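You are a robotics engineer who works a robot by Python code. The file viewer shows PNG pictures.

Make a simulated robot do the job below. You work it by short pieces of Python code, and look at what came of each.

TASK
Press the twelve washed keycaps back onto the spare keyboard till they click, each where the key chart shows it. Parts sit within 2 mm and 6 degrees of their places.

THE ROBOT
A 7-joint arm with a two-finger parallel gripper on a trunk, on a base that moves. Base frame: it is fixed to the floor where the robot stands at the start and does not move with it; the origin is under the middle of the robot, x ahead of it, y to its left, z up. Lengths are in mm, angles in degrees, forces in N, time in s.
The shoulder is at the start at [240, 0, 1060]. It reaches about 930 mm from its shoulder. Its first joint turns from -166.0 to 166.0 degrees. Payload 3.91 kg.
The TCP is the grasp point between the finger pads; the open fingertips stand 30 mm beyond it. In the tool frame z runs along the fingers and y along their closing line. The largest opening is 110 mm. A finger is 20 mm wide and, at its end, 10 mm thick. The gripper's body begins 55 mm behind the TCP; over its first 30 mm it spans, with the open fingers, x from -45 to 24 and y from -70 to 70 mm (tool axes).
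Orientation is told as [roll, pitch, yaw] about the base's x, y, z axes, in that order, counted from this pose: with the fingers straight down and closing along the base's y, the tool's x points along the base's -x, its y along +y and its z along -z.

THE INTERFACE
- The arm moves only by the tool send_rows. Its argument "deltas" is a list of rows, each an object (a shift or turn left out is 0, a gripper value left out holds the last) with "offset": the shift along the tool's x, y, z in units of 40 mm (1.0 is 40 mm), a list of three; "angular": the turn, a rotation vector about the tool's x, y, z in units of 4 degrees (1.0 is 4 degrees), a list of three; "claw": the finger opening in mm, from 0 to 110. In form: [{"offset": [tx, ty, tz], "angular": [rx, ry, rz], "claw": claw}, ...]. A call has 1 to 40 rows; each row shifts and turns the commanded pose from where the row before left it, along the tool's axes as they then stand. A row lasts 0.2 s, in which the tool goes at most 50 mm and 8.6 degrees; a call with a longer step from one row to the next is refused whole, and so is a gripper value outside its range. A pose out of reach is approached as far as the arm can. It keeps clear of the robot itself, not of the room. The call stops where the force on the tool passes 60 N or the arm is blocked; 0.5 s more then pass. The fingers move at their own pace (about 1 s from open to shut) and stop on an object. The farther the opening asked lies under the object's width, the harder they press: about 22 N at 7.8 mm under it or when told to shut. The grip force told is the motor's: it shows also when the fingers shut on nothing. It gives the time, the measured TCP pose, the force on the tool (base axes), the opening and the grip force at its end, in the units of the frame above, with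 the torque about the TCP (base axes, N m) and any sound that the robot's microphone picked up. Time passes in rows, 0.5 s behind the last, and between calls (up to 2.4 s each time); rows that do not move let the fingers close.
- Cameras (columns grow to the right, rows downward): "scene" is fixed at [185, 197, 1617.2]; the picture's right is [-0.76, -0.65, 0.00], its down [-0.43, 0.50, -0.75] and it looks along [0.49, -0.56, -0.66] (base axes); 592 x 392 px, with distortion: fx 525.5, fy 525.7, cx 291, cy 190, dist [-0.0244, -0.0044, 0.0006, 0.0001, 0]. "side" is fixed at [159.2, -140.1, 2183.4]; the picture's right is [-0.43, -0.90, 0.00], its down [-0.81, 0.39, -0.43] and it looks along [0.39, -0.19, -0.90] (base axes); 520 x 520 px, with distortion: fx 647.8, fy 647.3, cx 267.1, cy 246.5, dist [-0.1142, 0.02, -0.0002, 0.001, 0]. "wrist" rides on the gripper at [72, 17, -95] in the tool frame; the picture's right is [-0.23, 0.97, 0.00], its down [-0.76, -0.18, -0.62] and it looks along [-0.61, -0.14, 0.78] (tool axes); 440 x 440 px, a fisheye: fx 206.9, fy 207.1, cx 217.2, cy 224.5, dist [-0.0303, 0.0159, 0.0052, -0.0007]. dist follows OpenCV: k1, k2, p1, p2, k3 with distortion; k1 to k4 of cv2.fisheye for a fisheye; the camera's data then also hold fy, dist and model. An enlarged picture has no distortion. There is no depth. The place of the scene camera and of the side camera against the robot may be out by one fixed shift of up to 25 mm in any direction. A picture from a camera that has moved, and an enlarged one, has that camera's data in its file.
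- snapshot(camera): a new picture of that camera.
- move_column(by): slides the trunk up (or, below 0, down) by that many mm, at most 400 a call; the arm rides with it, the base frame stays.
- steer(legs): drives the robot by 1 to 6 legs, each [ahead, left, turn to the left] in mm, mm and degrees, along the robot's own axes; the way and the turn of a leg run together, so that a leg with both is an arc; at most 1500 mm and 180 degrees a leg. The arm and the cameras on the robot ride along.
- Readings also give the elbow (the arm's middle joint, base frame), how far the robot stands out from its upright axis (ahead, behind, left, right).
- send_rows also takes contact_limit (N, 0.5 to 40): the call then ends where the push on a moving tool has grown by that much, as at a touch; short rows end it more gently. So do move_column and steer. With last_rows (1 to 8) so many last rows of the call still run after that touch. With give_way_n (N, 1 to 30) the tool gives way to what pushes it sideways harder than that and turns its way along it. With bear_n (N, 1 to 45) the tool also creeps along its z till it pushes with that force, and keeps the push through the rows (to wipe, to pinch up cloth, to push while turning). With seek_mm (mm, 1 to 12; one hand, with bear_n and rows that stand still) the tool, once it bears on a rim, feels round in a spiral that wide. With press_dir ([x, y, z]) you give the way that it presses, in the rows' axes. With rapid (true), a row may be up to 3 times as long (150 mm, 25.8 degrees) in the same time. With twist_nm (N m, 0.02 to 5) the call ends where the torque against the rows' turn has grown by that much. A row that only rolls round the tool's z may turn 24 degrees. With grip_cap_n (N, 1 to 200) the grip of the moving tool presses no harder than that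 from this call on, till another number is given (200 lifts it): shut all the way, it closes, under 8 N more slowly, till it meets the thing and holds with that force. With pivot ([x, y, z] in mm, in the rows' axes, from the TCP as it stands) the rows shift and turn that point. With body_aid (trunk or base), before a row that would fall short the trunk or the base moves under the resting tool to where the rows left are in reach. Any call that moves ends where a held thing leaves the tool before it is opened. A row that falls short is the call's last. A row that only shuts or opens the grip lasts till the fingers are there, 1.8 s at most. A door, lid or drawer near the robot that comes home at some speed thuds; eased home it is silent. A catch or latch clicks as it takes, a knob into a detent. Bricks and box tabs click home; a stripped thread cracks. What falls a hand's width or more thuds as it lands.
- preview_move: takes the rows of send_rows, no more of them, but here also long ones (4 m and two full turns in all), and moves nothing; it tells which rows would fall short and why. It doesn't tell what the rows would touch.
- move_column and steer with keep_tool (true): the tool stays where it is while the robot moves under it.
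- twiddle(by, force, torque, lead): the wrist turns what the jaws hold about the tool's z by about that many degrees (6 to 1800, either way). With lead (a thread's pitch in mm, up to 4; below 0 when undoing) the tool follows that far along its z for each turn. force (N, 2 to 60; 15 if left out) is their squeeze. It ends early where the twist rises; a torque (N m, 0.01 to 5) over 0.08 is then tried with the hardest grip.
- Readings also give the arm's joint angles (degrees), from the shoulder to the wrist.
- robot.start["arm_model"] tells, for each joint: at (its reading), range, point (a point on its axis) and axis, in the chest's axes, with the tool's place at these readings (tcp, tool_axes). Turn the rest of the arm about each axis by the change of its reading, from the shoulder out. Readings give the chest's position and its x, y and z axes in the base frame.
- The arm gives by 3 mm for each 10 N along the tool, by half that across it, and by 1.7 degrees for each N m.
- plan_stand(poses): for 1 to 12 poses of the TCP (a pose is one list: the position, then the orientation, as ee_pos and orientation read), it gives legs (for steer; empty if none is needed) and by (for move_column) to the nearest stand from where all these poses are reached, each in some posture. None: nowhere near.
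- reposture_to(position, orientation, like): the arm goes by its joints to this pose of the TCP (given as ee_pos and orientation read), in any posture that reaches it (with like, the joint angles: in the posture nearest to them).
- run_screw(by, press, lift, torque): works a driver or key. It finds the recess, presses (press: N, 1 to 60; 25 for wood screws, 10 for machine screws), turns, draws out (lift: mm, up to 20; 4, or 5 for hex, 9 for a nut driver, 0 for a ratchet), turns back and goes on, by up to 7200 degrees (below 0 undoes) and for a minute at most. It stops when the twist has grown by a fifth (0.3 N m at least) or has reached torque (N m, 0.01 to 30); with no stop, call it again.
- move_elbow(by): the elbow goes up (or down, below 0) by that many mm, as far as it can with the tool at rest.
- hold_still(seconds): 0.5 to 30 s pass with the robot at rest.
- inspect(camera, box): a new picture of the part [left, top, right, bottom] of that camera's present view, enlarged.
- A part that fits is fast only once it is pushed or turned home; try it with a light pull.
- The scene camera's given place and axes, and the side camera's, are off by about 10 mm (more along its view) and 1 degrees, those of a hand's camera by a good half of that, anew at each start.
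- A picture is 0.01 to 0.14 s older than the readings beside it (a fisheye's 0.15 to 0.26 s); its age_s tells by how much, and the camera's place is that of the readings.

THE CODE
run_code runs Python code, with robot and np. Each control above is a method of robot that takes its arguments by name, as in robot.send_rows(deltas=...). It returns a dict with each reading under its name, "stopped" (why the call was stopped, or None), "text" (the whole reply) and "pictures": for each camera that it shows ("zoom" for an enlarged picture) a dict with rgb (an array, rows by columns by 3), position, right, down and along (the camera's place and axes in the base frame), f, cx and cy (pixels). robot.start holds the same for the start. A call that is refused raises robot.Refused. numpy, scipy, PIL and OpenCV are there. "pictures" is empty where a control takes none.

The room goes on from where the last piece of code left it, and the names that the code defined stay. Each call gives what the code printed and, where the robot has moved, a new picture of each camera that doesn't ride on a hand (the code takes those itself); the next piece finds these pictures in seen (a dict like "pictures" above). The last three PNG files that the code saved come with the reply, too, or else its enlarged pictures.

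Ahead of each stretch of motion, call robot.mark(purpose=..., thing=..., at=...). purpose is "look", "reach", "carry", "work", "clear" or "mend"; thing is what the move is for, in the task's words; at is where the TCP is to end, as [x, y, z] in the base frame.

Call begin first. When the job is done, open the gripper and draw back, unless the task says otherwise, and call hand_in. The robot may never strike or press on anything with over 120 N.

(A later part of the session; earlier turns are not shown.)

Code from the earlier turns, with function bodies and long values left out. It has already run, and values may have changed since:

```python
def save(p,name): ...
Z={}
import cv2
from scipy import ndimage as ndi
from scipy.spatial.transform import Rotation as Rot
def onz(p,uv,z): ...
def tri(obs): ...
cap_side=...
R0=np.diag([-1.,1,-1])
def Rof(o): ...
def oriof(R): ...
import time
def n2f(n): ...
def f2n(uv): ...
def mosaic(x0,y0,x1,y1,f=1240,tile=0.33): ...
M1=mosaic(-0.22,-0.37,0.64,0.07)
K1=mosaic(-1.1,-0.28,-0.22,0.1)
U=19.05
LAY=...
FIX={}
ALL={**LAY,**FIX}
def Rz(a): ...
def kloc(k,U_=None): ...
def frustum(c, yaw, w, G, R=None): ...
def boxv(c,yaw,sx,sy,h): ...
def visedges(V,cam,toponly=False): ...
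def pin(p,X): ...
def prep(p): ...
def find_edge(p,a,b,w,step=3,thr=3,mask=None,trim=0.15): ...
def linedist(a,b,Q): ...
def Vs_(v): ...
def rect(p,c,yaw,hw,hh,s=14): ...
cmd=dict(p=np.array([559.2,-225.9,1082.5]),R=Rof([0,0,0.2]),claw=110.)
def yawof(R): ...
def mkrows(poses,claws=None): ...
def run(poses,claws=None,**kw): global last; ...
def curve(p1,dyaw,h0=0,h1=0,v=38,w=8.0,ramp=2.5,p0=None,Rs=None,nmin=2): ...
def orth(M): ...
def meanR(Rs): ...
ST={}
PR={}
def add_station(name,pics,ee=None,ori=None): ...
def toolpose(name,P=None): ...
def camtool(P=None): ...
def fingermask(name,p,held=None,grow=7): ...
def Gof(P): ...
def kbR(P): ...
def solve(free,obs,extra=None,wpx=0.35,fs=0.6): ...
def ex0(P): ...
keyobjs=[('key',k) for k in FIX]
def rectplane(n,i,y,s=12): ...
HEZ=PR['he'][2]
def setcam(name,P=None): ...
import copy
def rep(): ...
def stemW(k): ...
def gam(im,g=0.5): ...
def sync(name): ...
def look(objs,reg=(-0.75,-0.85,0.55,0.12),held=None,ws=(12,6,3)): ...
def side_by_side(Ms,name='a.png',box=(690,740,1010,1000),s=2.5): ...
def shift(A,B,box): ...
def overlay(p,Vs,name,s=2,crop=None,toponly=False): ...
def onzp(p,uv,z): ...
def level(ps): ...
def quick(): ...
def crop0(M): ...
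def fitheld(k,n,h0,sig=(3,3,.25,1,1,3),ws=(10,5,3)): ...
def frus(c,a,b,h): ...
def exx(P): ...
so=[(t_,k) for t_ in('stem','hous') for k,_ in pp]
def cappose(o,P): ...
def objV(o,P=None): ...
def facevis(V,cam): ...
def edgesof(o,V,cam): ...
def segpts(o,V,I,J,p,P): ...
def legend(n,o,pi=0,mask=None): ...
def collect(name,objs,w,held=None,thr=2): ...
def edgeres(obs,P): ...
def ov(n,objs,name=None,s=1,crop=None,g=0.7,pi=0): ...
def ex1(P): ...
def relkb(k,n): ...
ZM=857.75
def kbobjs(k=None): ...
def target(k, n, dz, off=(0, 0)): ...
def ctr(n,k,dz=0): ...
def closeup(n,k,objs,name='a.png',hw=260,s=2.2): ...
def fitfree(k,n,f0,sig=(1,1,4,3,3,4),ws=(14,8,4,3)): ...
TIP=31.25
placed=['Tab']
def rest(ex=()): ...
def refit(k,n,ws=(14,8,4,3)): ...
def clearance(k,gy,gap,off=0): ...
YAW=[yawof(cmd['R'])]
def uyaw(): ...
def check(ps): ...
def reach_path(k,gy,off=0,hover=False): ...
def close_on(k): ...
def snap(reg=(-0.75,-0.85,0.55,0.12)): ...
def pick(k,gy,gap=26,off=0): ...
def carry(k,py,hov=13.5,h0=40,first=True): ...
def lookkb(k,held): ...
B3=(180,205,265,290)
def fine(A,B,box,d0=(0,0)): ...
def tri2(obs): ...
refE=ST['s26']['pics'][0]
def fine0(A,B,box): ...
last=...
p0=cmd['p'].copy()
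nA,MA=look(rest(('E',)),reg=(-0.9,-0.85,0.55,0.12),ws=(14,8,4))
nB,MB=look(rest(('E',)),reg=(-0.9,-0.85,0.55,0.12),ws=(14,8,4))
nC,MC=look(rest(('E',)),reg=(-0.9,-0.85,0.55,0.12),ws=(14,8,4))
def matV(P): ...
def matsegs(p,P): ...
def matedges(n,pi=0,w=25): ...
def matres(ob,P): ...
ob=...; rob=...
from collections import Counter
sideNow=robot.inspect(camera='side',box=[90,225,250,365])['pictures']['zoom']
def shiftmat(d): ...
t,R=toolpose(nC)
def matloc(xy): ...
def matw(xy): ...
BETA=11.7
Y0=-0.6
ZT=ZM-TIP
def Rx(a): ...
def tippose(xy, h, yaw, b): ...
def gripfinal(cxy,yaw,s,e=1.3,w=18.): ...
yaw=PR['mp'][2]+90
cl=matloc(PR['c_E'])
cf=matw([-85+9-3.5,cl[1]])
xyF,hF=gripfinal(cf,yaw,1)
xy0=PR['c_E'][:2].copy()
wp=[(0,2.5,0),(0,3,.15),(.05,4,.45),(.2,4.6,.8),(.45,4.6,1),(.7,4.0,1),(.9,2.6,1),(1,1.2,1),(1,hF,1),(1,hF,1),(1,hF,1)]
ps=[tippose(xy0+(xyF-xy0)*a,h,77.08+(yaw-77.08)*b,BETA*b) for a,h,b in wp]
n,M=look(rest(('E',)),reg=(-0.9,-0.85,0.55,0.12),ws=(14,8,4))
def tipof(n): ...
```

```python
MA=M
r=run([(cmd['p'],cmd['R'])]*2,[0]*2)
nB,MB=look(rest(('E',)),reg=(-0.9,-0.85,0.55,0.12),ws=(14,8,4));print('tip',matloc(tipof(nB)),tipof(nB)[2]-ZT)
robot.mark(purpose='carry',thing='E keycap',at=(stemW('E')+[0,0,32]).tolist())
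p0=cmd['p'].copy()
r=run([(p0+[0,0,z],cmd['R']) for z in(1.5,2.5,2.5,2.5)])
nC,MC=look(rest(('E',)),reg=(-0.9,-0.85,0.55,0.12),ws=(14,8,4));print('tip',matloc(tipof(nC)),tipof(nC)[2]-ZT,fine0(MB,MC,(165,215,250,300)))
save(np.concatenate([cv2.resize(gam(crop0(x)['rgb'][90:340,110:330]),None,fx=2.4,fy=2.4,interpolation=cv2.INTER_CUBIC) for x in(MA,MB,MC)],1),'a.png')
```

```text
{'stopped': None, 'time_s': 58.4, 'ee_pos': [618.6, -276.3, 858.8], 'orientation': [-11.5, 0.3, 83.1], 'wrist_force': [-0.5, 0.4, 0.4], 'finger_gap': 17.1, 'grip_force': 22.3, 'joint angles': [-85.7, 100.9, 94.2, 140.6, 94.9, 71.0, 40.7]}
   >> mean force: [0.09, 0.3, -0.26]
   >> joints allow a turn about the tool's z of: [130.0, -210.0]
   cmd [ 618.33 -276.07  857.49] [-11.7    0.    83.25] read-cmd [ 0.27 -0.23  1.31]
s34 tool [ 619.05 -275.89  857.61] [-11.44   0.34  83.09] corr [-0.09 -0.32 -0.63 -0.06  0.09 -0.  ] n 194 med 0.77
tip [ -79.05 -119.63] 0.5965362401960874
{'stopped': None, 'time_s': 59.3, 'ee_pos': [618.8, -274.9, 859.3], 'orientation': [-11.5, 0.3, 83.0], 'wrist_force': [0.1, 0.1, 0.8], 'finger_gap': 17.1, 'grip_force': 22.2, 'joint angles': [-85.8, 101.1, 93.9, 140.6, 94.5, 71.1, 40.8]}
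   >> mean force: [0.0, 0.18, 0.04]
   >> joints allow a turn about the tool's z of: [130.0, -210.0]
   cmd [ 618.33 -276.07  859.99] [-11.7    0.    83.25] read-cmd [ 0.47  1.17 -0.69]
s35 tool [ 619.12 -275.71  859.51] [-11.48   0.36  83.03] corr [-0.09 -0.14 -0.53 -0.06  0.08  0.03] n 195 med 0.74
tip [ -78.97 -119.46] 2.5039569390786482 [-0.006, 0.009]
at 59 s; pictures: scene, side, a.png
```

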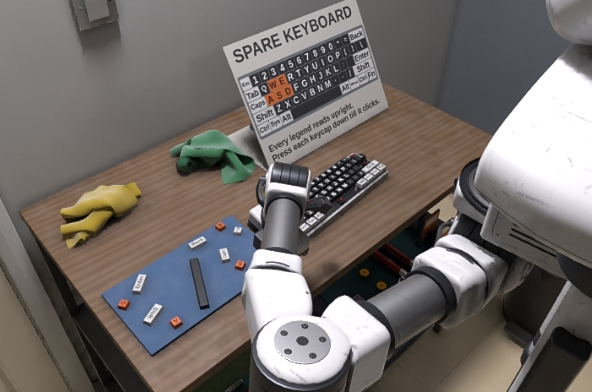

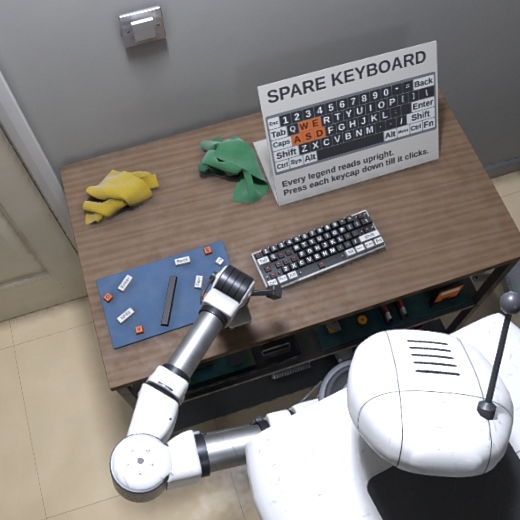

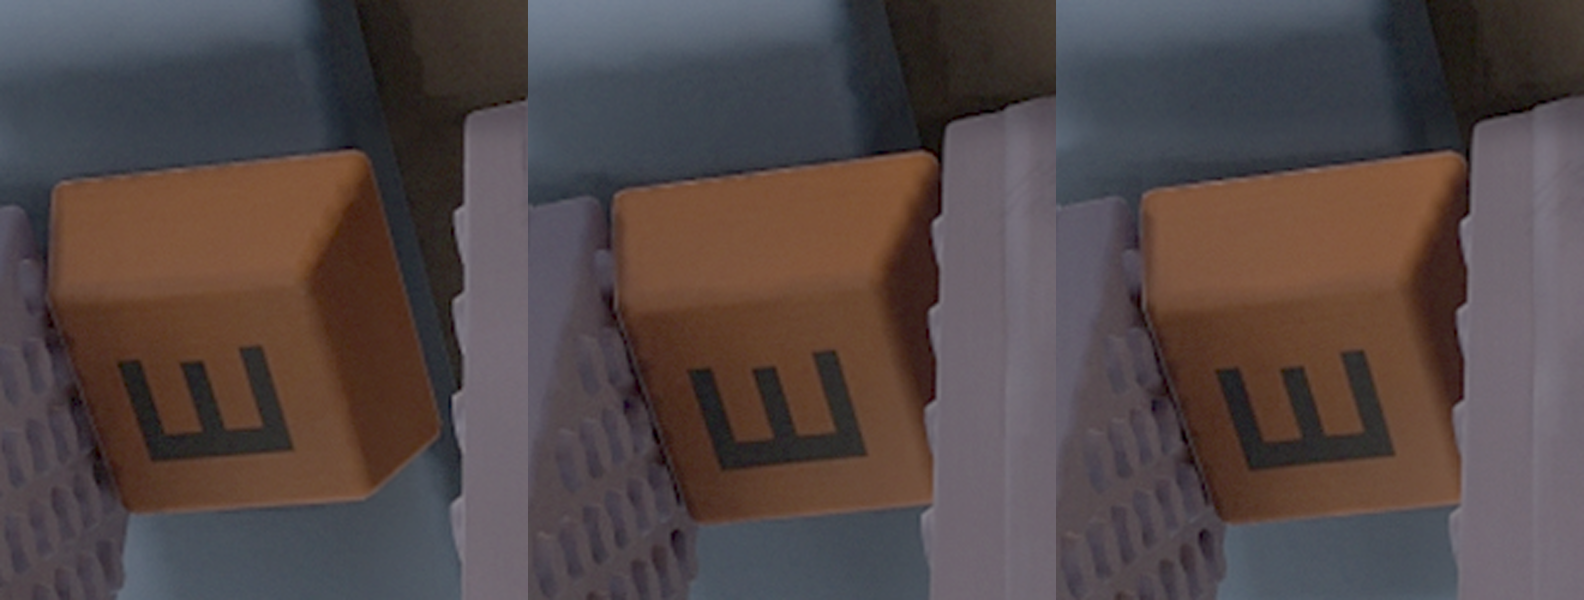

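```python
def heldfrommat(k,n):
    t,R=toolpose(n);Q=R@R0;c=PR['c_'+k];e=Rot.from_matrix(Q.T@Rz(c[2])).as_euler('zyx',degrees=True)
    return np.r_[Q.T@([c[0],c[1],PR['zc'][0]]-t),e[::-1]]
hA=heldfrommat('E','s33');print(hA)
fitheld('E','s33',hA,sig=(3,3,.05,5,.1,3));hA=PR['h_E'].copy()
hB=hA+[0,2.25,0.5,0,-hA[4],0];fitheld('E',nB,hB,sig=(3,3,.05,5,.1,3));fitheld('E',nC,PR['h_E'].copy(),sig=(3,3,.05,5,.1,3))
def target(k,dz,off=(0,0)):
    h=PR['h_'+k];Rh=Rot.from_euler('zyx',h[:2:-1],degrees=True).as_matrix();Q=Rz(PR['kb'][3])@Rh.T
    return stemW(k)+kbR(PR)@[off[0],off[1],dz]-Q@h[:3],Q@R0
def retilt(ps,Q1,a0=0.1,a1=0.8):
    o0=oriof(ps[0][1]);o1=oriof(Q1);out=[]
    for i,(p,Q) in enumerate(ps):
        a=np.clip(((i+1)/len(ps)-a0)/(a1-a0),0,1);a=a*a*(3-2*a);o=o0+(o1-o0)*a;out.append((p,Rof([o[0],o[1],yawof(Q)])))
    return out
def carry(k,py,hov=16,h0=42,v=26):
    tg,Q=target(k,hov);y=yawof(Q);y+=360*round((py-y)/360);assert abs(y-py)<6,(y,py)
    ps=retilt(curve(tg,y-uyaw(),h0,16,v=v,w=7.5,ramp=3),Q);ps+=[ps[-1]]*2
    check(ps);robot.mark(purpose='carry',thing=k+' keycap',at=(tg-[0,0,hov-9]).tolist())
    r=run(ps);YAW[0]=y
    assert r['stopped'] is None
    return lookkb(k,True)
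assert 9<PR['h_E'][3]<16
n=carry('E',87);print(fine0(MB,ST[n]['pics'][0],(165,215,250,300)))
fitfree('Tab',n,[0,0,0,0,0,0],sig=(.05,.05,3,.1,.1,2))
```

```text
[ -0.15  -4.36 -22.92  11.44  -0.34 -89.78]
held E [ -0.15  -4.32 -22.92  10.9   -0.34 -89.98] 45 0.31
held E [  0.38  -2.21 -22.42  10.16  -0.   -89.41] 27 0.12
held E [  0.37  -2.27 -22.42  10.23  -0.   -89.33] 27 0.13
{'stopped': None, 'time_s': 62.2, 'ee_pos': [677.8, -447.3, 887.9], 'orientation': [-10.1, 0.0, 86.0], 'wrist_force': [-0.2, -0.5, 0.3], 'finger_gap': 17.1, 'grip_force': 21.7, 'joint angles': [-50.7, 105.6, 92.5, 129.1, 89.1, 75.5, 15.1]}
   >> mean force: [0.17, -0.86, -0.07]
   >> joints allow a turn about the tool's z of: [150.0, -190.0]
   cmd [ 678.71 -446.84  887.63] [-10.23   0.    86.39] read-cmd [-0.91 -0.46  0.27]
s36 tool [ 677.42 -448.32  888.33] [-10.08   0.04  85.92] corr [-0.52 -1.21  0.65 -0.03  0.03 -0.06] legends 20 med 0.18 err [-1.3  -1.49  0.7 ]
held E [  0.36  -2.24 -22.42  10.23   0.   -89.36] 27 0.13
REL [-1.3  -1.62 16.68] [-0.05  0.15 -0.49]
[-0.275, -0.212]
Traceback (most recent call last):
  File "code50", line 25, in <module>
    fitfree('Tab',n,[0,0,0,0,0,0],sig=(.05,.05,3,.1,.1,2))
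    ~~~~~~~^^^^^^^^^^^^^^^^^^^^^^^^^^^^^^^^^^^^^^^^^^^^^^^
  File "code38", line 10, in fitfree
    e=np.concatenate(edgeres(obs,PR));print('free',k,PR['f_'+k],len(e),np.median(np.abs(e)).round(2))
ValueError: need at least one array to concatenate
at 62 s; pictures: scene, side, a.png
```

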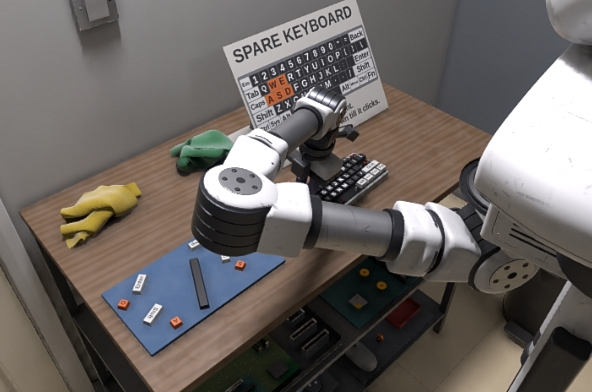

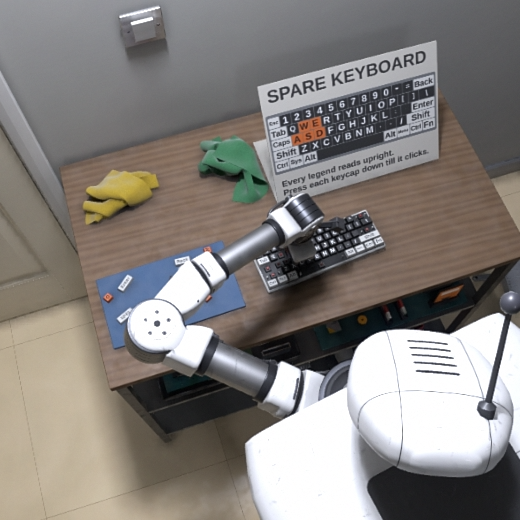

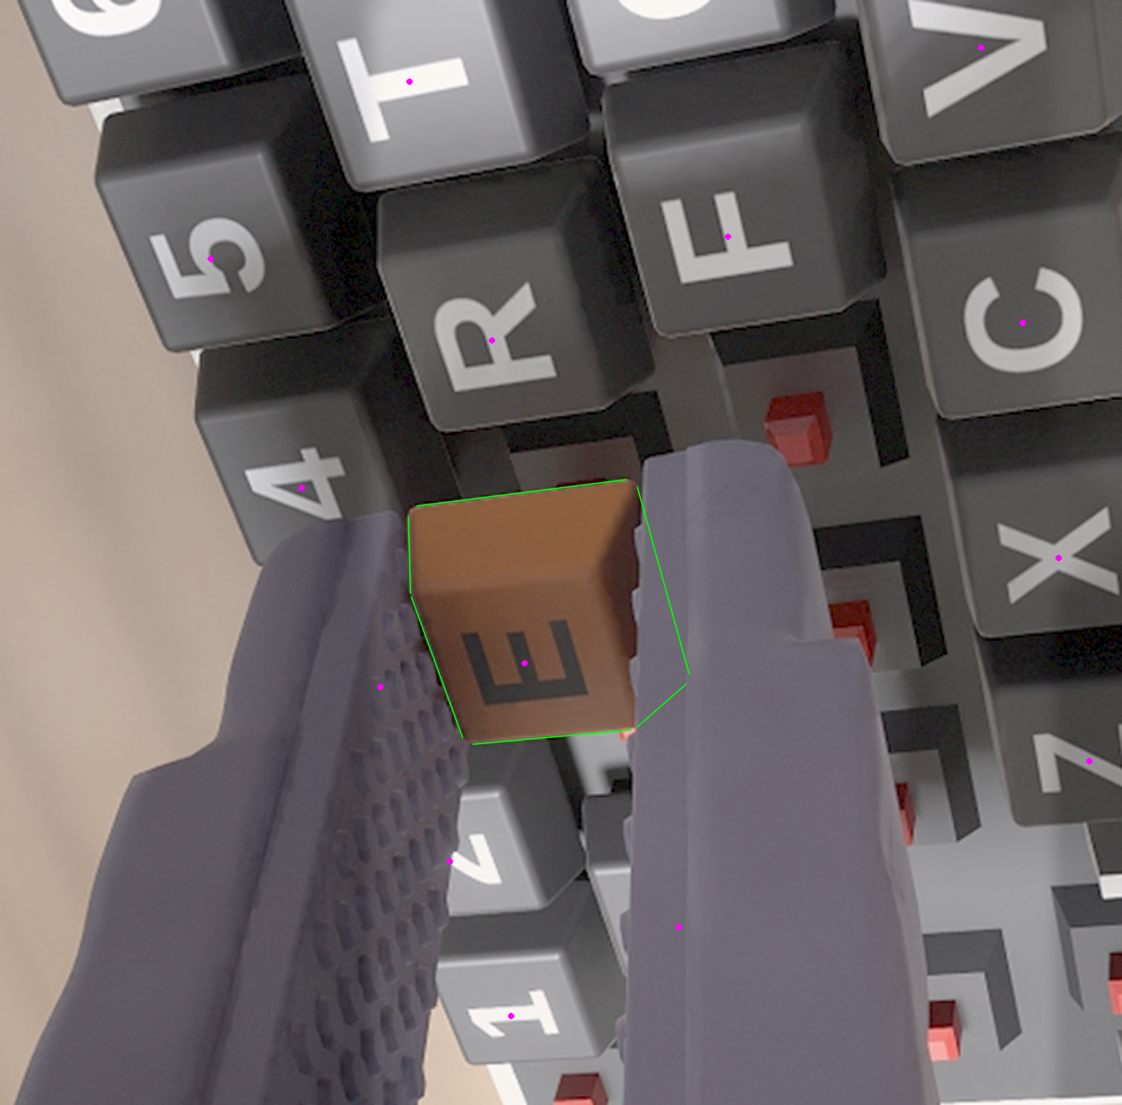

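```python
STAB=dict(Shift=12,Enter=12,Back=12,Space=50.5)
def kbheight(Pl):
    z=np.full(len(Pl),-11.);sc=PR['sc'][0]
    for j in ALL:
        c=kloc(j)[:2]*sc;d=np.abs(Pl[:,:2]-c)
        if j in FIX or j in placed:
            q=(d-[7.3,7.3+(ALL[j][2]-1)*U*sc/2]).max(1);z=np.maximum(z,-np.maximum(q,0)/0.19)
        else:
            z[d.max(1)<2.6]=np.maximum(z[d.max(1)<2.6],-4.6)
            if j in STAB:m=np.abs(d-[0,STAB[j]]).max(1)<2.5;z[m]=np.maximum(z[m],-4.0)
    return z
def fingerclear(p,Q,gaps=(17,22)):
    X=np.array([[x,Y0+s*y,TIP] for s in(1,-1) for x in np.linspace(-10.3,10.3,22) for y in np.arange(gaps[0]/2,gaps[1]/2+10.3,.5)])@Q.T+p
    L=(X-PR['kb'][:3])@kbR(PR);return (L[:,2]-kbheight(L)).min()
def softsync(n,gp=1.0,go=0.5):
    t,R=toolpose(n);cmd['p']=cmd['p']+gp*(t-cmd['p'])
    cmd['R']=Rot.from_rotvec(go*Rot.from_matrix(R@cmd['R'].T).as_rotvec()).as_matrix()@cmd['R']
def lower(k,n,margin=0.6,gaps=(17,22),gp=0.9):
    softsync(n,gp);tg,Q=target(k,10);dz=max(5.3,10-fingerclear(tg,Q,gaps)+margin);tg,Q=target(k,dz);p0=cmd['p'];print('release height',dz)
    steps=((.7,.15),(1,.45),(1,.8),(1,1),(1,1),(1,1)) if p0[2]-tg[2]>2 else ((1,1),)*3
    r=run([(p0+(tg-p0)*[a,a,b],Q) for a,b in steps],contact_limit=4)
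    return lookkb(k,True)
def release(k,n,gap=22,tol=1.0):
    rel=relkb(k,n);assert np.abs(rel[0][:2]).max()<tol,rel
    r=run([(cmd['p'],cmd['R'])]*2,[gap]*2)
    n=lookkb(k,False);fitfree(k,n,[0,0,1.2,0,0,0],sig=(.4,.4,4,2,2,4));closeup(n,k,[('free',k)]+keyobjs,hw=330,s=1.7);return n
PR['h_E'][3]=10.7
n=lower('E',n);n=release('E',n)
```

```text
release height 8.879969669084176
{'stopped': None, 'time_s': 63.6, 'ee_pos': [679.1, -445.7, 879.3], 'orientation': [-10.7, 0.1, 86.2], 'wrist_force': [0.2, -1.4, 0.5], 'finger_gap': 17.1, 'grip_force': 21.9, 'joint angles': [-50.8, 105.2, 93.6, 129.5, 91.0, 74.7, 14.3]}
   >> mean force: [-0.28, -0.09, 0.21]
   >> joints allow a turn about the tool's z of: [150.0, -180.0]
   cmd [ 678.56 -446.82  880.46] [-10.7   -0.    86.41] read-cmd [ 0.54  1.12 -1.16]
s37 tool [ 679.2  -446.39  879.85] [-10.73   0.11  86.21] corr [-0.05 -1.42  0.24 -0.03  0.02  0.01] legends 19 med 0.21 err [ 0.63  0.43 -0.61]
held E [  0.35  -2.21 -22.42  10.69   0.   -89.04] 27 0.09
REL [0.59 0.39 8.27] [-0.12 -0.03  0.11]
{'stopped': None, 'time_s': 64.4, 'ee_pos': [679.1, -445.8, 879.4], 'orientation': [-10.8, 0.1, 86.7], 'wrist_force': [0.8, -0.9, 0.0], 'finger_gap': 21.8, 'grip_force': 0.0, 'joint angles': [-50.7, 105.2, 93.6, 129.5, 91.0, 74.8, 13.7]}
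   >> mean force: [-0.11, 0.08, 0.12]
   >> joints allow a turn about the tool's z of: [150.0, -180.0]
   cmd [ 678.56 -446.82  880.46] [-10.7   -0.    86.41] read-cmd [ 0.54  1.02 -1.06]
s38 tool [ 679.12 -446.5   880.15] [-10.76   0.1   86.71] corr [-0.24 -0.29  0.58 -0.01  0.02 -0.01] legends 19 med 0.18 err [ 0.56  0.32 -0.31]
free E [-0.02  0.01  1.28  0.08  0.52  1.68] 47 0.23
at 64 s; pictures: scene, side, a.png
```

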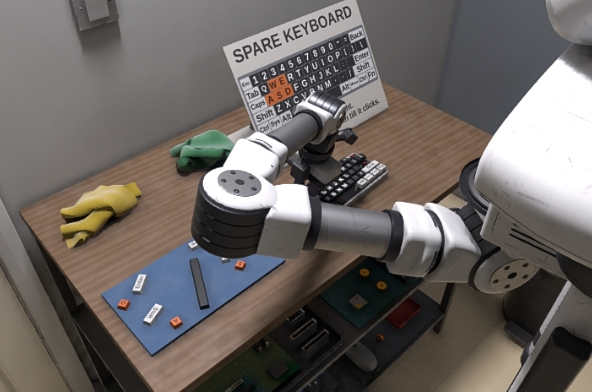

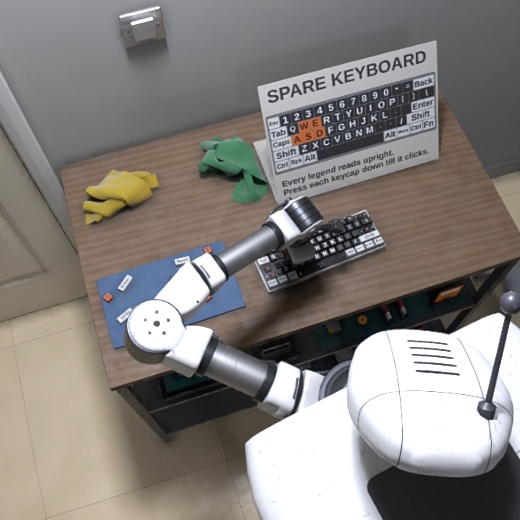

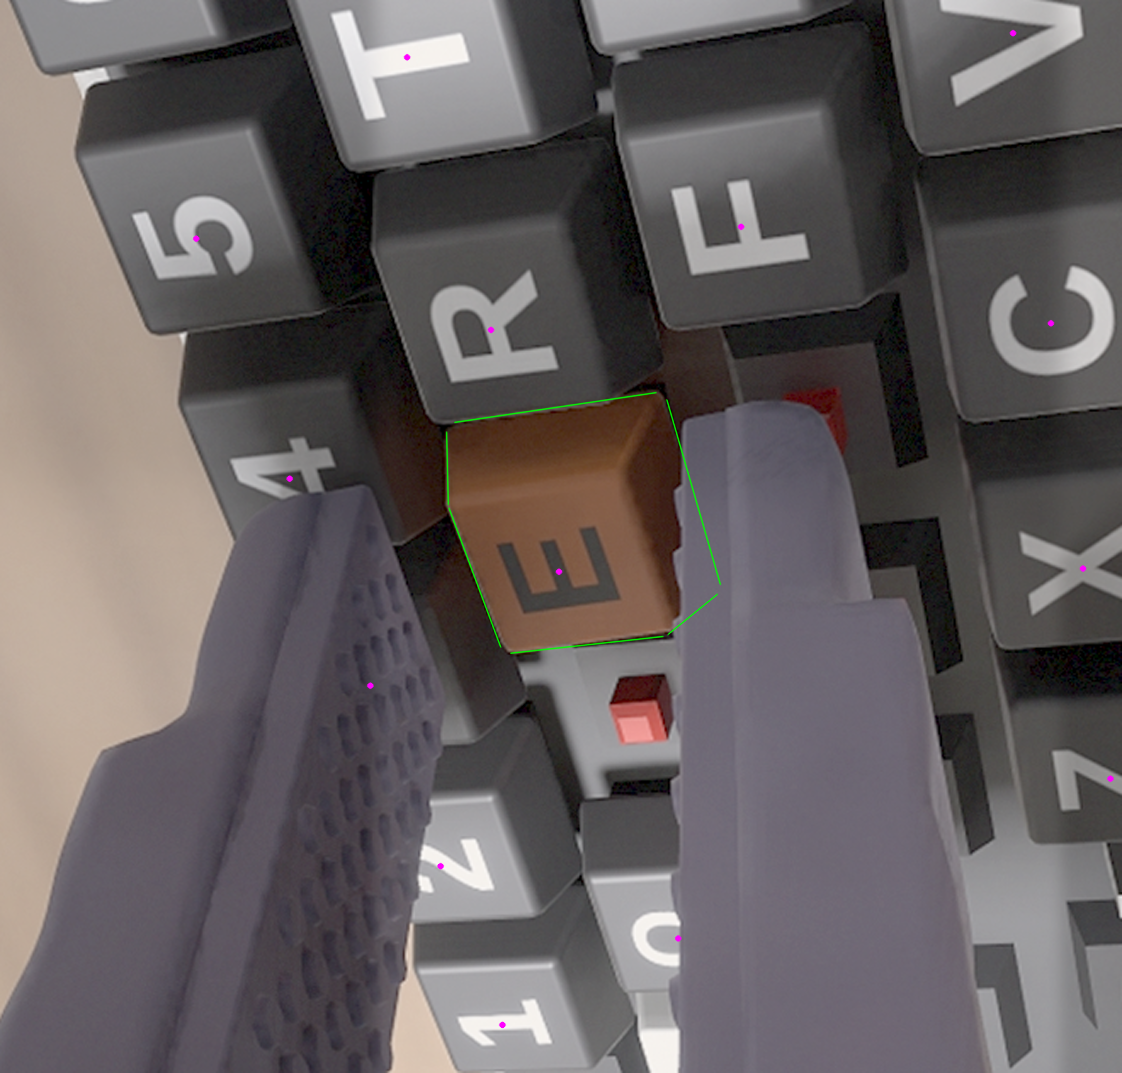

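```python
def tipcmd():return cmd['p']+cmd['R']@[0,Y0,TIP]
def press(k,depth=8.5,off=(0,0)):
    T0=tipcmd();o=oriof(cmd['R']);b0=-o[0];c=stemW(k)+kbR(PR)@[off[0],off[1],0];H=c[2]-ZT;h0=T0[2]-c[2]
    yk=PR['kb'][3]+90*round((o[2]-PR['kb'][3])/90)
    wp=[(.1,h0+(6.5-h0)*.45,.85,None),(.4,6.5,.5,None),(.8,6.5,.15,0),(1,6,0,0),(1,5,0,0),(1,3.5,0,0),(1,1.5,0,0),(1,-1.5,0,0),(1,-4.5,0,0),(1,-depth+1.5,0,0),(1,-depth,0,0),(1,-depth,0,0)]
    ps=[tippose(T0[:2]+(c[:2]-T0[:2])*a,H+h,o[2]+(yk-o[2])*a,b0*b) for a,h,b,_ in wp]
    robot.mark(purpose='work',thing=k+' keycap',at=(c+[0,0,TIP]).tolist())
    r=run(ps,[w[3] for w in wp]);n=lookkb(k,False);print('tip rel',kbR(PR).T@(tipof(n)-stemW(k)))
    if 'snap' in r['text'] or 'click' in r['text']:placed.append(k);print('PLACED',placed)
    return n
softsync(n,.5,.3);n=press('E')
for _,j in rest():print(j,matloc(PR['c_'+j]),PR['c_'+j][2]-PR['mp'][2])
```

```text
{'stopped': None, 'time_s': 66.9, 'ee_pos': [684.5, -446.9, 880.5], 'orientation': [-0.1, 0.1, 87.1], 'wrist_force': [1.3, 1.3, 18.6], 'finger_gap': 0.0, 'grip_force': 17.2, 'joint angles': [-47.5, 103.7, 93.9, 121.3, 80.3, 79.6, 20.6]}
   >> joints allow a turn about the tool's z of: [150.0, -200.0]
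   >> heard: snap
   cmd [ 684.34 -446.83  872.72] [ 0.    0.   87.06] read-cmd [ 0.16 -0.07  7.78]
s39 tool [ 684.61 -447.38  880.83] [-0.17  0.06 87.15] corr [ 0.2  -0.31 -0.61 -0.   -0.01 -0.01] legends 21 med 0.23 err [ 0.28 -0.55  8.11]
tip rel [ 0.4  -0.57 -0.39]
PLACED ['Tab', 'E']
Esc [  34.46 -128.28] -142.74239420166685
Back [ 62.64 -48.71] -4.995278563246121
W [  69.1  -110.65] 91.76211641361029
Caps [  0.47 -68.72] 67.4336373878565
A [-63.42  86.67] -182.91751445679978
S [-39.26 -74.8 ] 117.2328270699802
D [ 32.12 131.45] -57.540538109785764
Enter [50.9  88.05] 42.83347853575189
Shift [-22.58 105.59] 203.43041596181226
Space [-20.17   7.53] 64.16731993203184
at 67 s; pictures: scene, side, a.png
```

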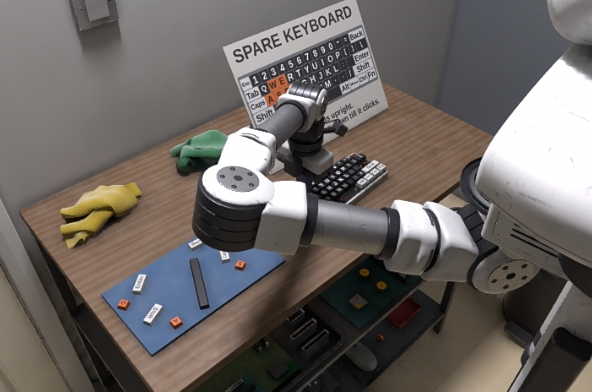

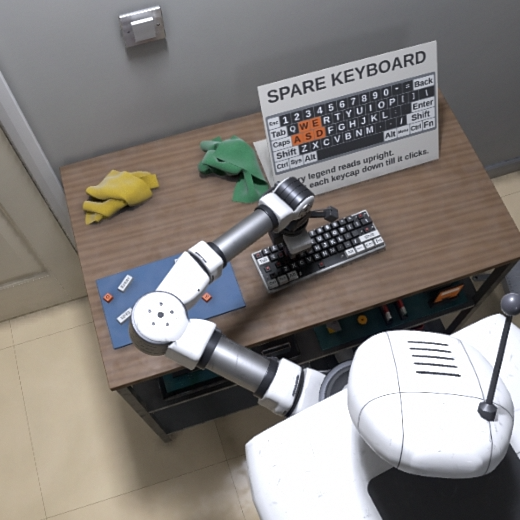

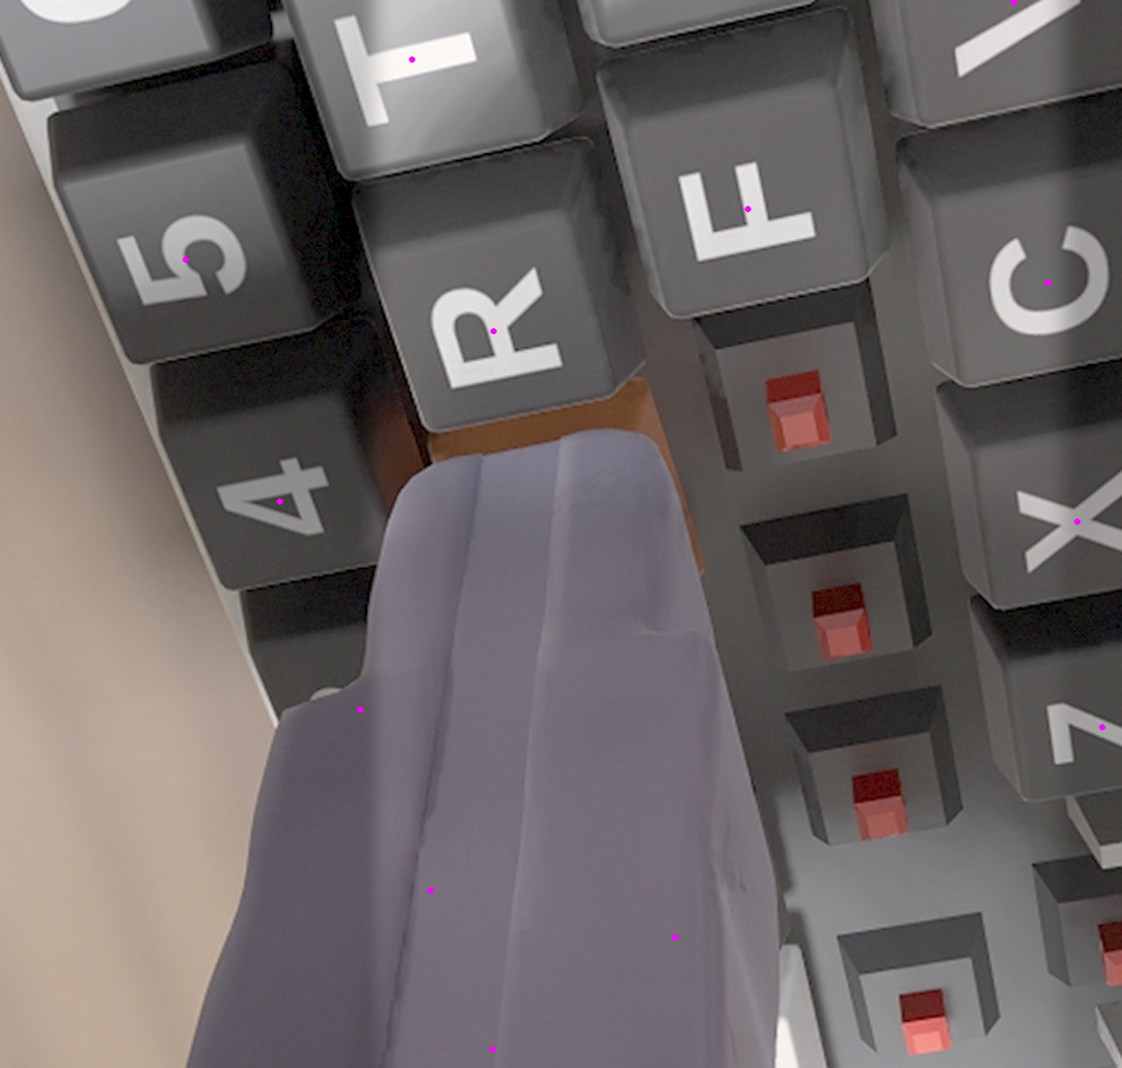

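```python
# side camera re-registered to the wrist frame, for the chart's corners
S0=robot.start['pictures']['side'];SC0=robot.start['pictures']['scene']
for a,b in [((277,206),(270,174)),((439,159),(386,110)),((258,85),(223,46)),((437,41),(357,-2))]:
    print('chart',tri([(S0,a),(SC0,b)])[0]+[-28,13,8])
BETA=11.0
def hreq(d):
    return 1.1+min(d,19.3)*0.194 if d>8.3 else np.interp(d,[5.4,8.3],[gripfinal([0,0],0,1,EA[0])[1],2.7])
EA=[1.3]
def edged(xy,edge):
    nrm=Rz(edge)[:2,0];return (85 if edge%180==0 else 150)-matloc(xy)@nrm
def pushpath(k,y0,s,edge,over=3.5,straight=7,Rmax=45):
    # y0: tool yaw at the cage; edge: outward direction of the mat edge in the mat frame
    c=PR['c_'+k][:2];y1=PR['mp'][2]+edge-90*s;y1+=360*round((y0-y1)/360);dy=y1-y0
    a=np.linspace(0,1,200);H=np.radians(y0+90*s+dy*a);unit=np.cumsum(np.c_[np.cos(H),np.sin(H)],0)/200
    nw=Rz(PR['mp'][2]+edge)[:2,0];D=edged(c,edge)-(9-over-.1)
    L1=min(max(D-straight,1)/(unit[-1]@nw),Rmax*abs(np.radians(dy))+.1);L2=D-L1*(unit[-1]@nw)
    XY=np.r_[[c],c+L1*unit,c+L1*unit[-1]+np.linspace(0,L2,200)[1:,None]*nw];Yw=np.r_[y0,y0+dy*a,[y1]*199]
    dd=np.array([edged(q,edge) for q in XY]);vmax=np.interp(dd,[5,10,25],[1.6,3,9])
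    ds=np.maximum(np.linalg.norm(np.diff(XY,axis=0),axis=1)/vmax[1:],np.abs(np.diff(Yw))/7)+1e-9;S=np.r_[0,np.cumsum(ds)]
    N=int(np.ceil(S[-1]+.5));ss=(np.arange(N)+.5)/(N-.5)*S[-1];out=[]
    for x in ss:
        q=np.array([np.interp(x,S,XY[:,i]) for i in(0,1)]);out.append((q,hreq(edged(q,edge)+over-3.5),np.interp(x,S,Yw)))
    return out
def sweepclear(k,wps,s,gap=19):
    best=(99,None);hl=9+(LAY[k][2]-1)*19.26/2
    F=np.array([[x,sg*y] for sg in(1,-1) for x in np.linspace(-10,10,11) for y in(gap/2,gap/2+5,gap/2+10.5)]+[[x,y] for x in np.linspace(-hl,hl,25) for y in(-9,0,9)])
    for q,h,y in wps:
        P=F@Rz(y)[:2,:2].T+q
        for _,j in rest((k,)):
            d=PR['c_'+j];u=np.abs((P-d[:2])@Rz(d[2])[:2,:2])-[9,9+(LAY[j][2]-1)*19.26/2]
            v=(np.linalg.norm(np.maximum(u,0),axis=1)+np.minimum(u.max(1),0)).min()
            if v<best[0]:best=(round(float(v),1),j)
    return best
PLAN=dict(W=(90,1,270,87),Caps=(90,1,270,87),D=(180,-1,90,177),S=(0,1,180,-3),Esc=(180,-1,270,177),Space=(90,1,180,87),Back=(90,-1,0,87),Enter=(90,-1,0,87),A=(270,1,180,267),Shift=(90,-1,180,87))
keep=list(placed)
for k,(dl,s,edge,py) in PLAN.items():
    y0=PR['c_'+k][2]+dl;w=pushpath(k,y0,s,edge)
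    print(k,round(y0),round(w[-1][2]),len(w),matloc(w[-1][0]),'cage',sweepclear(k,[(PR['c_'+k][:2],0,y0)],s,25),'push',sweepclear(k,w,s));placed.append(k)
placed[:]=keep
print(np.array([np.r_[matloc(q),h,y] for q,h,y in pushpath('W',PR['c_W'][2]+90,1,270)]))
```

```text
chart [ 814.87 -480.06  826.92]
chart [ 772.47 -921.51  805.7 ]
chart [ 968.79 -505.41 1093.89]
chart [ 913.7  -932.82 1088.6 ]
W 175 173 7 [  69.12 -144.6 ] cage (12.7, 'Esc') push (12.1, 'Esc')
Caps 151 173 13 [  -2.99 -144.6 ] cage (11.8, 'S') push (7.9, 'S')
D 116 173 12 [ 35.49 144.6 ] cage (15.6, 'Enter') push (5.4, 'Enter')
S 110 83 10 [-79.6  -79.81] cage (49.0, 'Space') push (53.7, 'Space')
Esc 31 -7 9 [  37.6 -144.6] cage (44.2, 'Back') push (44.8, 'Back')
Space 147 83 15 [-79.6 -17.9] cage (24.4, 'Back') push (24.3, 'Back')
Back 78 83 6 [ 79.6  -48.89] cage (95.9, 'Enter') push (96.4, 'Enter')
Enter 126 83 10 [79.6  96.57] cage (34.7, 'Shift') push (36.9, 'Shift')
A 80 83 5 [-79.6   86.73] cage (10.9, 'Shift') push (16.3, 'Shift')
Shift 287 263 11 [-79.6  101.86] cage (99, None) push (99, None)
[[  69.12 -114.34    4.84  173.25]
 [  69.12 -123.3     4.84  173.25]
 [  69.12 -131.18    4.75  173.25]
 [  69.12 -136.51    3.72  173.25]
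 [  69.12 -140.1     3.02  173.25]
 [  69.12 -142.66    1.94  173.25]
 [  69.12 -144.6     0.41  173.25]]
at 67 s; pictures: none, as the robot has not moved
```

```python
def pathclear(ps,gaps):
    m=99
    for p,Q in ps:
        L=(p-PR['kb'][:3])@kbR(PR)
        if abs(L[0])<75 and abs(L[1])<170:m=min(m,fingerclear(p,Q,gaps))
    return m
MREG=(-0.9,-0.85,0.55,0.12)
def lookmat(k,withk=True):
    n,M=snap(MREG)
    for w in(16,8,4):
        obs=collect(n,rest(() if withk else (k,)),w);ob=matedges(n,0,w+14)
        solve(['st_'+n],obs,lambda P:0.35*rob(matres(ob,P)) if ob else np.zeros(1))
    t,R=toolpose(n);e=np.concatenate(edgeres(obs,PR)+[np.zeros(1)])
    print(n,'tool',t,oriof(R),'corr',PR['st_'+n],'n',len(e),np.median(np.abs(e)).round(2),'mat',len(ob),np.median(np.abs(matres(ob,PR))).round(2) if ob else None,'err',t-cmd['p'])
    print('   tip on mat',matloc(tipof(n)),'h',round(tipof(n)[2]-ZT,2));return n
def cage(k,hover=0,gap=25):
    dl,s,edge,py=PLAN[k];c=PR['c_'+k];gy=c[2]+dl
    y0=uyaw();Q0=Rof([0,0,y0]);p0=np.r_[cmd['p'][:2],PR['kb'][2]+TIP+4]
    g,Q=tippose(c,5.5,gy,s*BETA)
    cv=retilt(curve(g+[0,0,hover or 11],gy-y0,24,34,v=34,p0=p0,Rs=Q0,ramp=2),Q,.15,.8)
    ps=[(p0-[0,0,5],Q0),(p0,Q0)]+cv+([cv[-1]]*2 if hover else [(g+[0,0,z],Q) for z in(6.5,2.5,0,0,0)])
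    print('keyboard clearance',pathclear(cv,(0,gap)),len(ps));assert pathclear(cv,(0,gap))>3;check(ps)
    robot.mark(purpose='reach',thing=k+' keycap',at=g.tolist())
    r=run(ps,[None]*3+[gap]*(len(ps)-3));YAW[0]=gy;assert r['stopped'] is None
    n=lookmat(k);refit(k,n,ws=(6,3));ov(n,rest(),'a.png',s=.6,g=.6);return n
def slidegrip(k,n,over=3.5,**kw):
    dl,s,edge,py=PLAN[k];softsync(n,.7,.4);w=pushpath(k,PR['c_'+k][2]+dl,s,edge,over,**kw)
    ps=[tippose(PR['c_'+k],5.2,PR['c_'+k][2]+dl,s*BETA)]+[tippose(q,h,y,s*BETA) for q,h,y in w];ps+=[ps[-1]]*2;check(ps)
    robot.mark(purpose='work',thing=k+' keycap',at=ps[-1][0].tolist())
    r=run(ps,[19.5]*len(ps));YAW[0]=w[-1][2];assert r['stopped'] is None
    n=lookmat(k,False);T=tipof(n);PR['c_'+k]=np.r_[T[:2]-Rz(YAW[0])[:2,1]*s*1.0,YAW[0]-dl];refit(k,n,ws=(24,14,8,4,3))
    print('   edge distance: tip',edged(T,edge).round(2),'cap',edged(PR['c_'+k],edge).round(2),'e',round(17.7/2*np.sin(np.radians(BETA))-(T[2]-ZT),2),'cap in tool',heldfrommat(k,n))
    ov(n,rest(),'b.png',s=1.3,g=.5,crop=(650,500,1450,1202));return n
def grip(k,n):
    dl,s,edge,py=PLAN[k];h=heldfrommat(k,n)
    r=run([(cmd['p'],cmd['R'])]*2,[0]*2);assert 16.6<r['finger_gap']<18.2
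    n2,M=snap((-0.45,-0.7,0.2,0.1) if LAY[k][2]<3 else (-0.6,-1.0,0.35,0.12))
    y=Y0-s*1.65;h[2]+=(y-h[1])*s*0.19;h[1]=y;h[3]=s*10.7;h[4]=0;h[5]=(-dl+180)%360-180+0.5
    fitheld(k,n2,h,sig=(3,.5,.05,.3,.1,1.5),ws=(10,5,3));u,v=pin(M,cappose(('held',k,n2),PR)[0])[0];hw=170+LAY[k][2]*50
    ov(n2,[('held',k,n2)],'c.png',s=450/hw,g=.5,crop=(u-hw,v-hw,u+hw,v+hw));return n2
n=cage('W')
```

```text
keyboard clearance 9.030587248361826 21
{'stopped': None, 'time_s': 71.2, 'ee_pos': [772.7, -291.5, 862.4], 'orientation': [-10.9, -0.4, 175.3], 'wrist_force': [0.2, -0.2, 1.9], 'finger_gap': 25.0, 'grip_force': 0.0, 'joint angles': [-54.1, 105.2, 101.4, 105.7, 85.8, 83.1, -45.0]}
   >> mean force: [0.65, -0.37, 1.19]
   >> joints allow a turn about the tool's z of: [210.0, -130.0]
   cmd [ 773.37 -291.9   862.56] [-11.     0.   175.02] read-cmd [-0.67  0.4  -0.16]
s40 tool [ 775.28 -291.8   861.39] [-10.85  -0.3  175.14] corr [ 1.85 -0.49 -1.08 -0.11  0.   -0.07] n 187 1.66 mat 56 0.83 err [ 1.9   0.11 -1.17]
   tip on mat [  70.81 -110.4 ] h 4.32
refit W [ 773.94 -285.38   85.02] -> [ 773.22 -285.2    85.1 ] 74 0.57
at 71 s; pictures: scene, side, a.png
```

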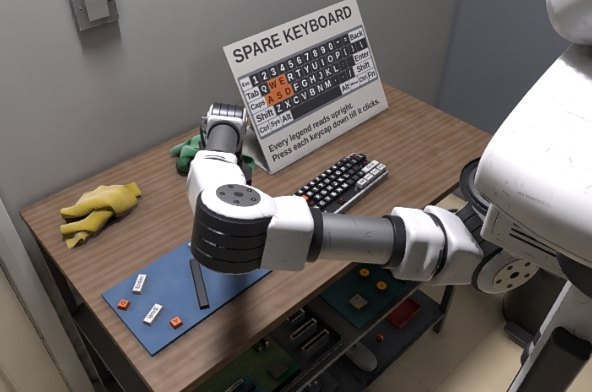

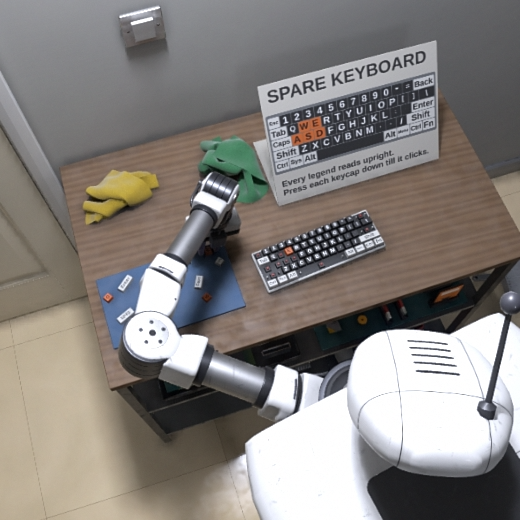

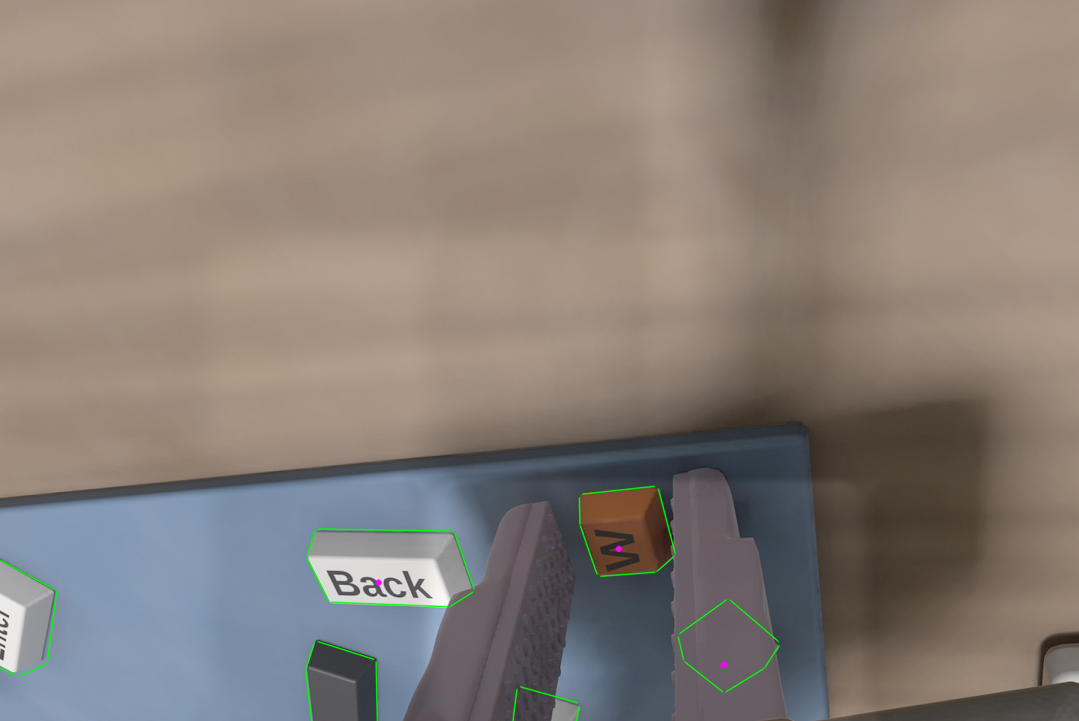

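```python
PRsave=copy.deepcopy(PR)
PR['msh']=np.array([2.95,-0.85])
def toolpose(name,P=None):
    P=P or PR;s=ST[name];d=P['st_'+s.get('alias',name)]
    return s['t']+d[:3]+(np.r_[P['msh'],0] if s.get('pre') else 0),Rot.from_rotvec(d[3:],degrees=True).as_matrix()@s['R']
ST['s1k']=dict(ST['s1'],pics=[K1],alias='s1');ST['s1']['pics']=[M1]
ST['s0k']=dict(ST['s0'],pics=[Z['w0kb']],alias='s0');ST['s0']['pics']=ST['s0']['pics'][:2]
pre=['s0','s1','s2','s4','s11','s15','s16','s26'];post=['s33','s35','s40'];kbs=['s19','s20','s22','s36','s37','s38','s39']
for x in pre:ST[x]['pre']=True
PR['c_Tab']=np.array([681.295+2.95,-295.174-.85,-18.92]);PR['c_E']=np.array([637.061+2.95,-278.357-.85,-12.92])
mo2=[('mat',k) for k in LAY if k not in('S','Caps','Tab','E')]
def gather(w):
    obs=[]
    for x in pre:obs+=collect(x,mo2+([('mat','Tab'),('mat','E')] if x!='s26' else [])+([('mat','S'),('mat','Caps')] if x in('s15','s16','s26') else []),w if x in('s0','s1') else w*2)
    for x in post:obs+=collect(x,mo2+[('mat','S'),('mat','Caps')],w*2.5)
    for x in kbs+['s1k']:obs+=collect(x,keyobjs+(so if x=='s19' else []),w,held='Tab' if x in('s19','s20') else 'E' if x in('s36','s37') else None)
    ob=sum([matedges(x,0,14) for x in pre[1:]+post],[])[::2]
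    return obs,ob
def ex2(P):
    return np.concatenate([np.concatenate([(P['c_'+k]-PR['c_'+k])/20 for k in LAY]),[(P['he'][2]-HEZ)/.05,(P['RG'][3]-.6)/.15,(P['md'][3]-1.5)/.3],P['kbt']/.03,(P['msh']-[2.95,-.85])/.3,.3*rob(matres(ob,P))])
t0=time.time()
for w in(3,2):
    obs,ob=gather(w)
    s=solve(['he','zc','kb','kbt','RG','sc','stem','hous','mp','md','msh']+['st_'+x for x in pre+post+kbs]+['c_'+k for k in LAY],obs,ex2);print(time.time()-t0,s.cost)
    if time.time()-t0>100:break
for k in ['he','zc','kb','kbt','RG','sc','stem','hous','mp','md','msh']+['c_'+k for k in LAY]:print(k,np.round(PR[k],3).tolist())
for nn in pre+post+kbs:
    e=np.concatenate(edgeres([o for o in obs if o[0]==nn],PR));t,R=toolpose(nn);print(nn,t,oriof(R),PR['st_'+nn],len(e),np.median(np.abs(e)).round(2))
```

```text
129.63769698143005 188.13200892915106
he [78.313, 27.907, -107.903, 0.096, -0.301, -0.538]
zc [836.743]
kb [661.804, -512.71, 849.9, -2.945]
kbt [-0.002, -0.004]
RG [12.668, 16.357, 7.866, 0.73]
sc [1.01]
stem [4.614, 2.485, 4.144, 1.039]
hous [9.707, 10.574, 13.968, 4.218]
mp [717.398, -167.489, -6.698]
md [171.063, 300.953, 6.868, 1.511]
msh [2.654, -0.842]
c_Esc [736.242, -298.81, -149.402]
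c_Back [773.517, -223.282, -11.726]
c_Tab [683.306, -296.035, -18.946]
c_W [772.572, -285.434, 84.958]
c_E [639.297, -279.294, -12.926]
c_Caps [710.397, -235.968, 58.819]
c_A [664.686, -74.392, -189.751]
c_S [669.637, -237.338, 110.383]
c_D [764.596, -40.436, -64.444]
c_Enter [778.761, -85.281, 35.633]
c_Shift [707.454, -60.139, 197.487]
c_Space [698.399, -158.13, 57.343]
s0 [ 521.26  126.29 1082.78] [ 0.05 -0.01  0.03] [ 0.05  0.24 -0.08  0.05  0.    0.04] 165 0.2
s1 [ 561.82 -227.65 1082.17] [-0.05 -0.11  0.07] [ 0.09 -0.96 -0.21 -0.04 -0.05 -0.1 ] 352 0.33
s2 [ 664.99 -234.85  909.16] [ -0.06   0.1  111.59] [-0.67 -0.02  0.35  0.05  0.06  0.06] 516 0.56
s4 [ 665.89 -234.31  863.22] [ -0.13   0.16 111.39] [ 0.05  0.83 -0.13  0.03  0.01 -0.07] 426 0.47
s11 [ 666.31 -233.15  858.14] [ -0.13  -0.02 111.36] [ 0.05  0.38  0.47  0.02 -0.03 -0.03] 394 0.34
s15 [ 684.78 -290.2   878.75] [ 0.   -0.2  70.93] [ 0.08  0.7   0.06  0.03 -0.06  0.09] 334 0.35
s16 [ 686.8  -290.08  857.87] [-0.05 -0.07 71.38] [-0.11  0.27  0.34  0.01 -0.06 -0.01] 310 0.35
s26 [ 639.23 -279.09  857.9 ] [-0.11 -0.08 76.9 ] [-0.59  0.13 -0.88  0.02  0.09 -0.  ] 130 0.45
s33 [ 619.14 -275.48  857.91] [-11.47   0.34  83.06] [-0.03  0.15 -0.27 -0.05  0.06  0.02] 175 0.58
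s35 [ 619.17 -275.37  859.86] [-11.51   0.35  83.04] [-0.05  0.2  -0.18 -0.06  0.04  0.04] 179 0.69
s40 [ 774.25 -291.42  862.04] [-10.95  -0.32 175.19] [ 0.82 -0.11 -0.44 -0.    0.01 -0.02] 231 0.53
s19 [ 690.92 -380.    882.74] [-0.17 -0.01 87.42] [ 0.37  0.22  0.31  0.01 -0.    0.01] 1440 0.19
s20 [ 688.2  -378.37  877.94] [-0.17 -0.01 87.38] [ 0.5  -0.04 -0.04 -0.   -0.02  0.05] 288 0.27
s22 [ 688.54 -378.4   876.91] [ 0.55  0.04 86.88] [-0.02 -0.49  0.15 -0.01 -0.01  0.04] 288 0.27
s36 [ 677.46 -447.78  888.33] [-10.08   0.03  85.93] [-0.48 -0.66  0.65 -0.02  0.04 -0.06] 480 0.17
s37 [ 679.24 -445.85  879.86] [-10.72   0.1   86.21] [-0.01 -0.87  0.24 -0.02  0.02  0.01] 456 0.2
s38 [ 679.18 -445.95  880.14] [-10.76   0.09  86.72] [-0.19  0.26  0.56  0.    0.02 -0.  ] 456 0.2
s39 [ 684.65 -446.83  880.77] [-0.18  0.05 87.16] [ 0.25  0.23 -0.67  0.01 -0.01 -0.01] 504 0.22
at 71 s; pictures: none, as the robot has not moved
```

```python
ZM=858.0;TIP=30.7;ZT=ZM-TIP;Y0=-0.1
def hreq(d):
    return 1.4+min(d,19.3)*0.194 if d>8.3 else np.interp(d,[5.4,8.3],[gripfinal([0,0],0,1,EA[0])[1],3.0])
def okgrip(k,n):
    edge=PLAN[k][2];T=tipof(n);e=17.7/2*np.sin(np.radians(BETA))-(T[2]-ZT);h=heldfrommat(k,n)
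    return 0.65<e<2.6 and 2.5<edged(T,edge)<7.8 and abs(h[0])<4 and abs((h[5]+PLAN[k][0]+180)%360-180)<5 and abs(last['mean force'][2])<0.9
refit('W','s40',ws=(6,3))
n=slidegrip('W','s40')
assert okgrip('W',n)
nG=grip('W',n)
```

```text
refit W [ 772.57 -285.43   84.96] -> [ 772.52 -285.42   84.98] 73 0.46
{'stopped': None, 'time_s': 73.3, 'ee_pos': [766.8, -324.3, 856.6], 'orientation': [-11.0, 0.1, 173.2], 'wrist_force': [0.2, -0.4, -0.2], 'finger_gap': 19.1, 'grip_force': 0.1, 'joint angles': [-51.1, 105.0, 101.7, 107.7, 86.4, 82.8, -48.1]}
   >> mean force: [-0.16, -0.31, -0.27]
   >> joints allow a turn about the tool's z of: [220.0, -120.0]
   cmd [ 767.89 -325.01  857.83] [-11.    0.  173.3] read-cmd [-1.09  0.71 -1.23]
s41 tool [ 767.55 -324.55  856.59] [-11.09   0.05 173.19] corr [ 0.13 -0.27 -0.13  0.06 -0.    0.01] n 160 1.31 mat 36 0.35 err [-0.34  0.46 -1.24]
   tip on mat [  68.17 -144.13] h -0.82
refit W [ 768.41 -317.59   83.3 ] -> [ 769.23 -317.35   83.28] 27 0.28
   edge distance: tip 5.87 cap 7.21 e 2.51 cap in tool [ -0.79  -3.39 -20.89  11.09  -0.05 -89.91]
{'stopped': None, 'time_s': 74.3, 'ee_pos': [766.9, -324.2, 857.0], 'orientation': [-11.1, 0.0, 173.2], 'wrist_force': [0.1, -0.3, 0.7], 'finger_gap': 16.9, 'grip_force': 21.7, 'joint angles': [-51.1, 105.0, 101.6, 107.7, 86.4, 82.9, -48.1]}
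   >> mean force: [-0.06, 0.34, 0.71]
   >> joints allow a turn about the tool's z of: [220.0, -120.0]
   cmd [ 767.89 -325.01  857.83] [-11.    0.  173.3] read-cmd [-0.99  0.81 -0.83]
held W [ -0.72  -1.72 -20.58  10.72   0.   -90.3 ] 27 0.7
at 74 s; pictures: scene, side, b.png, c.png
```

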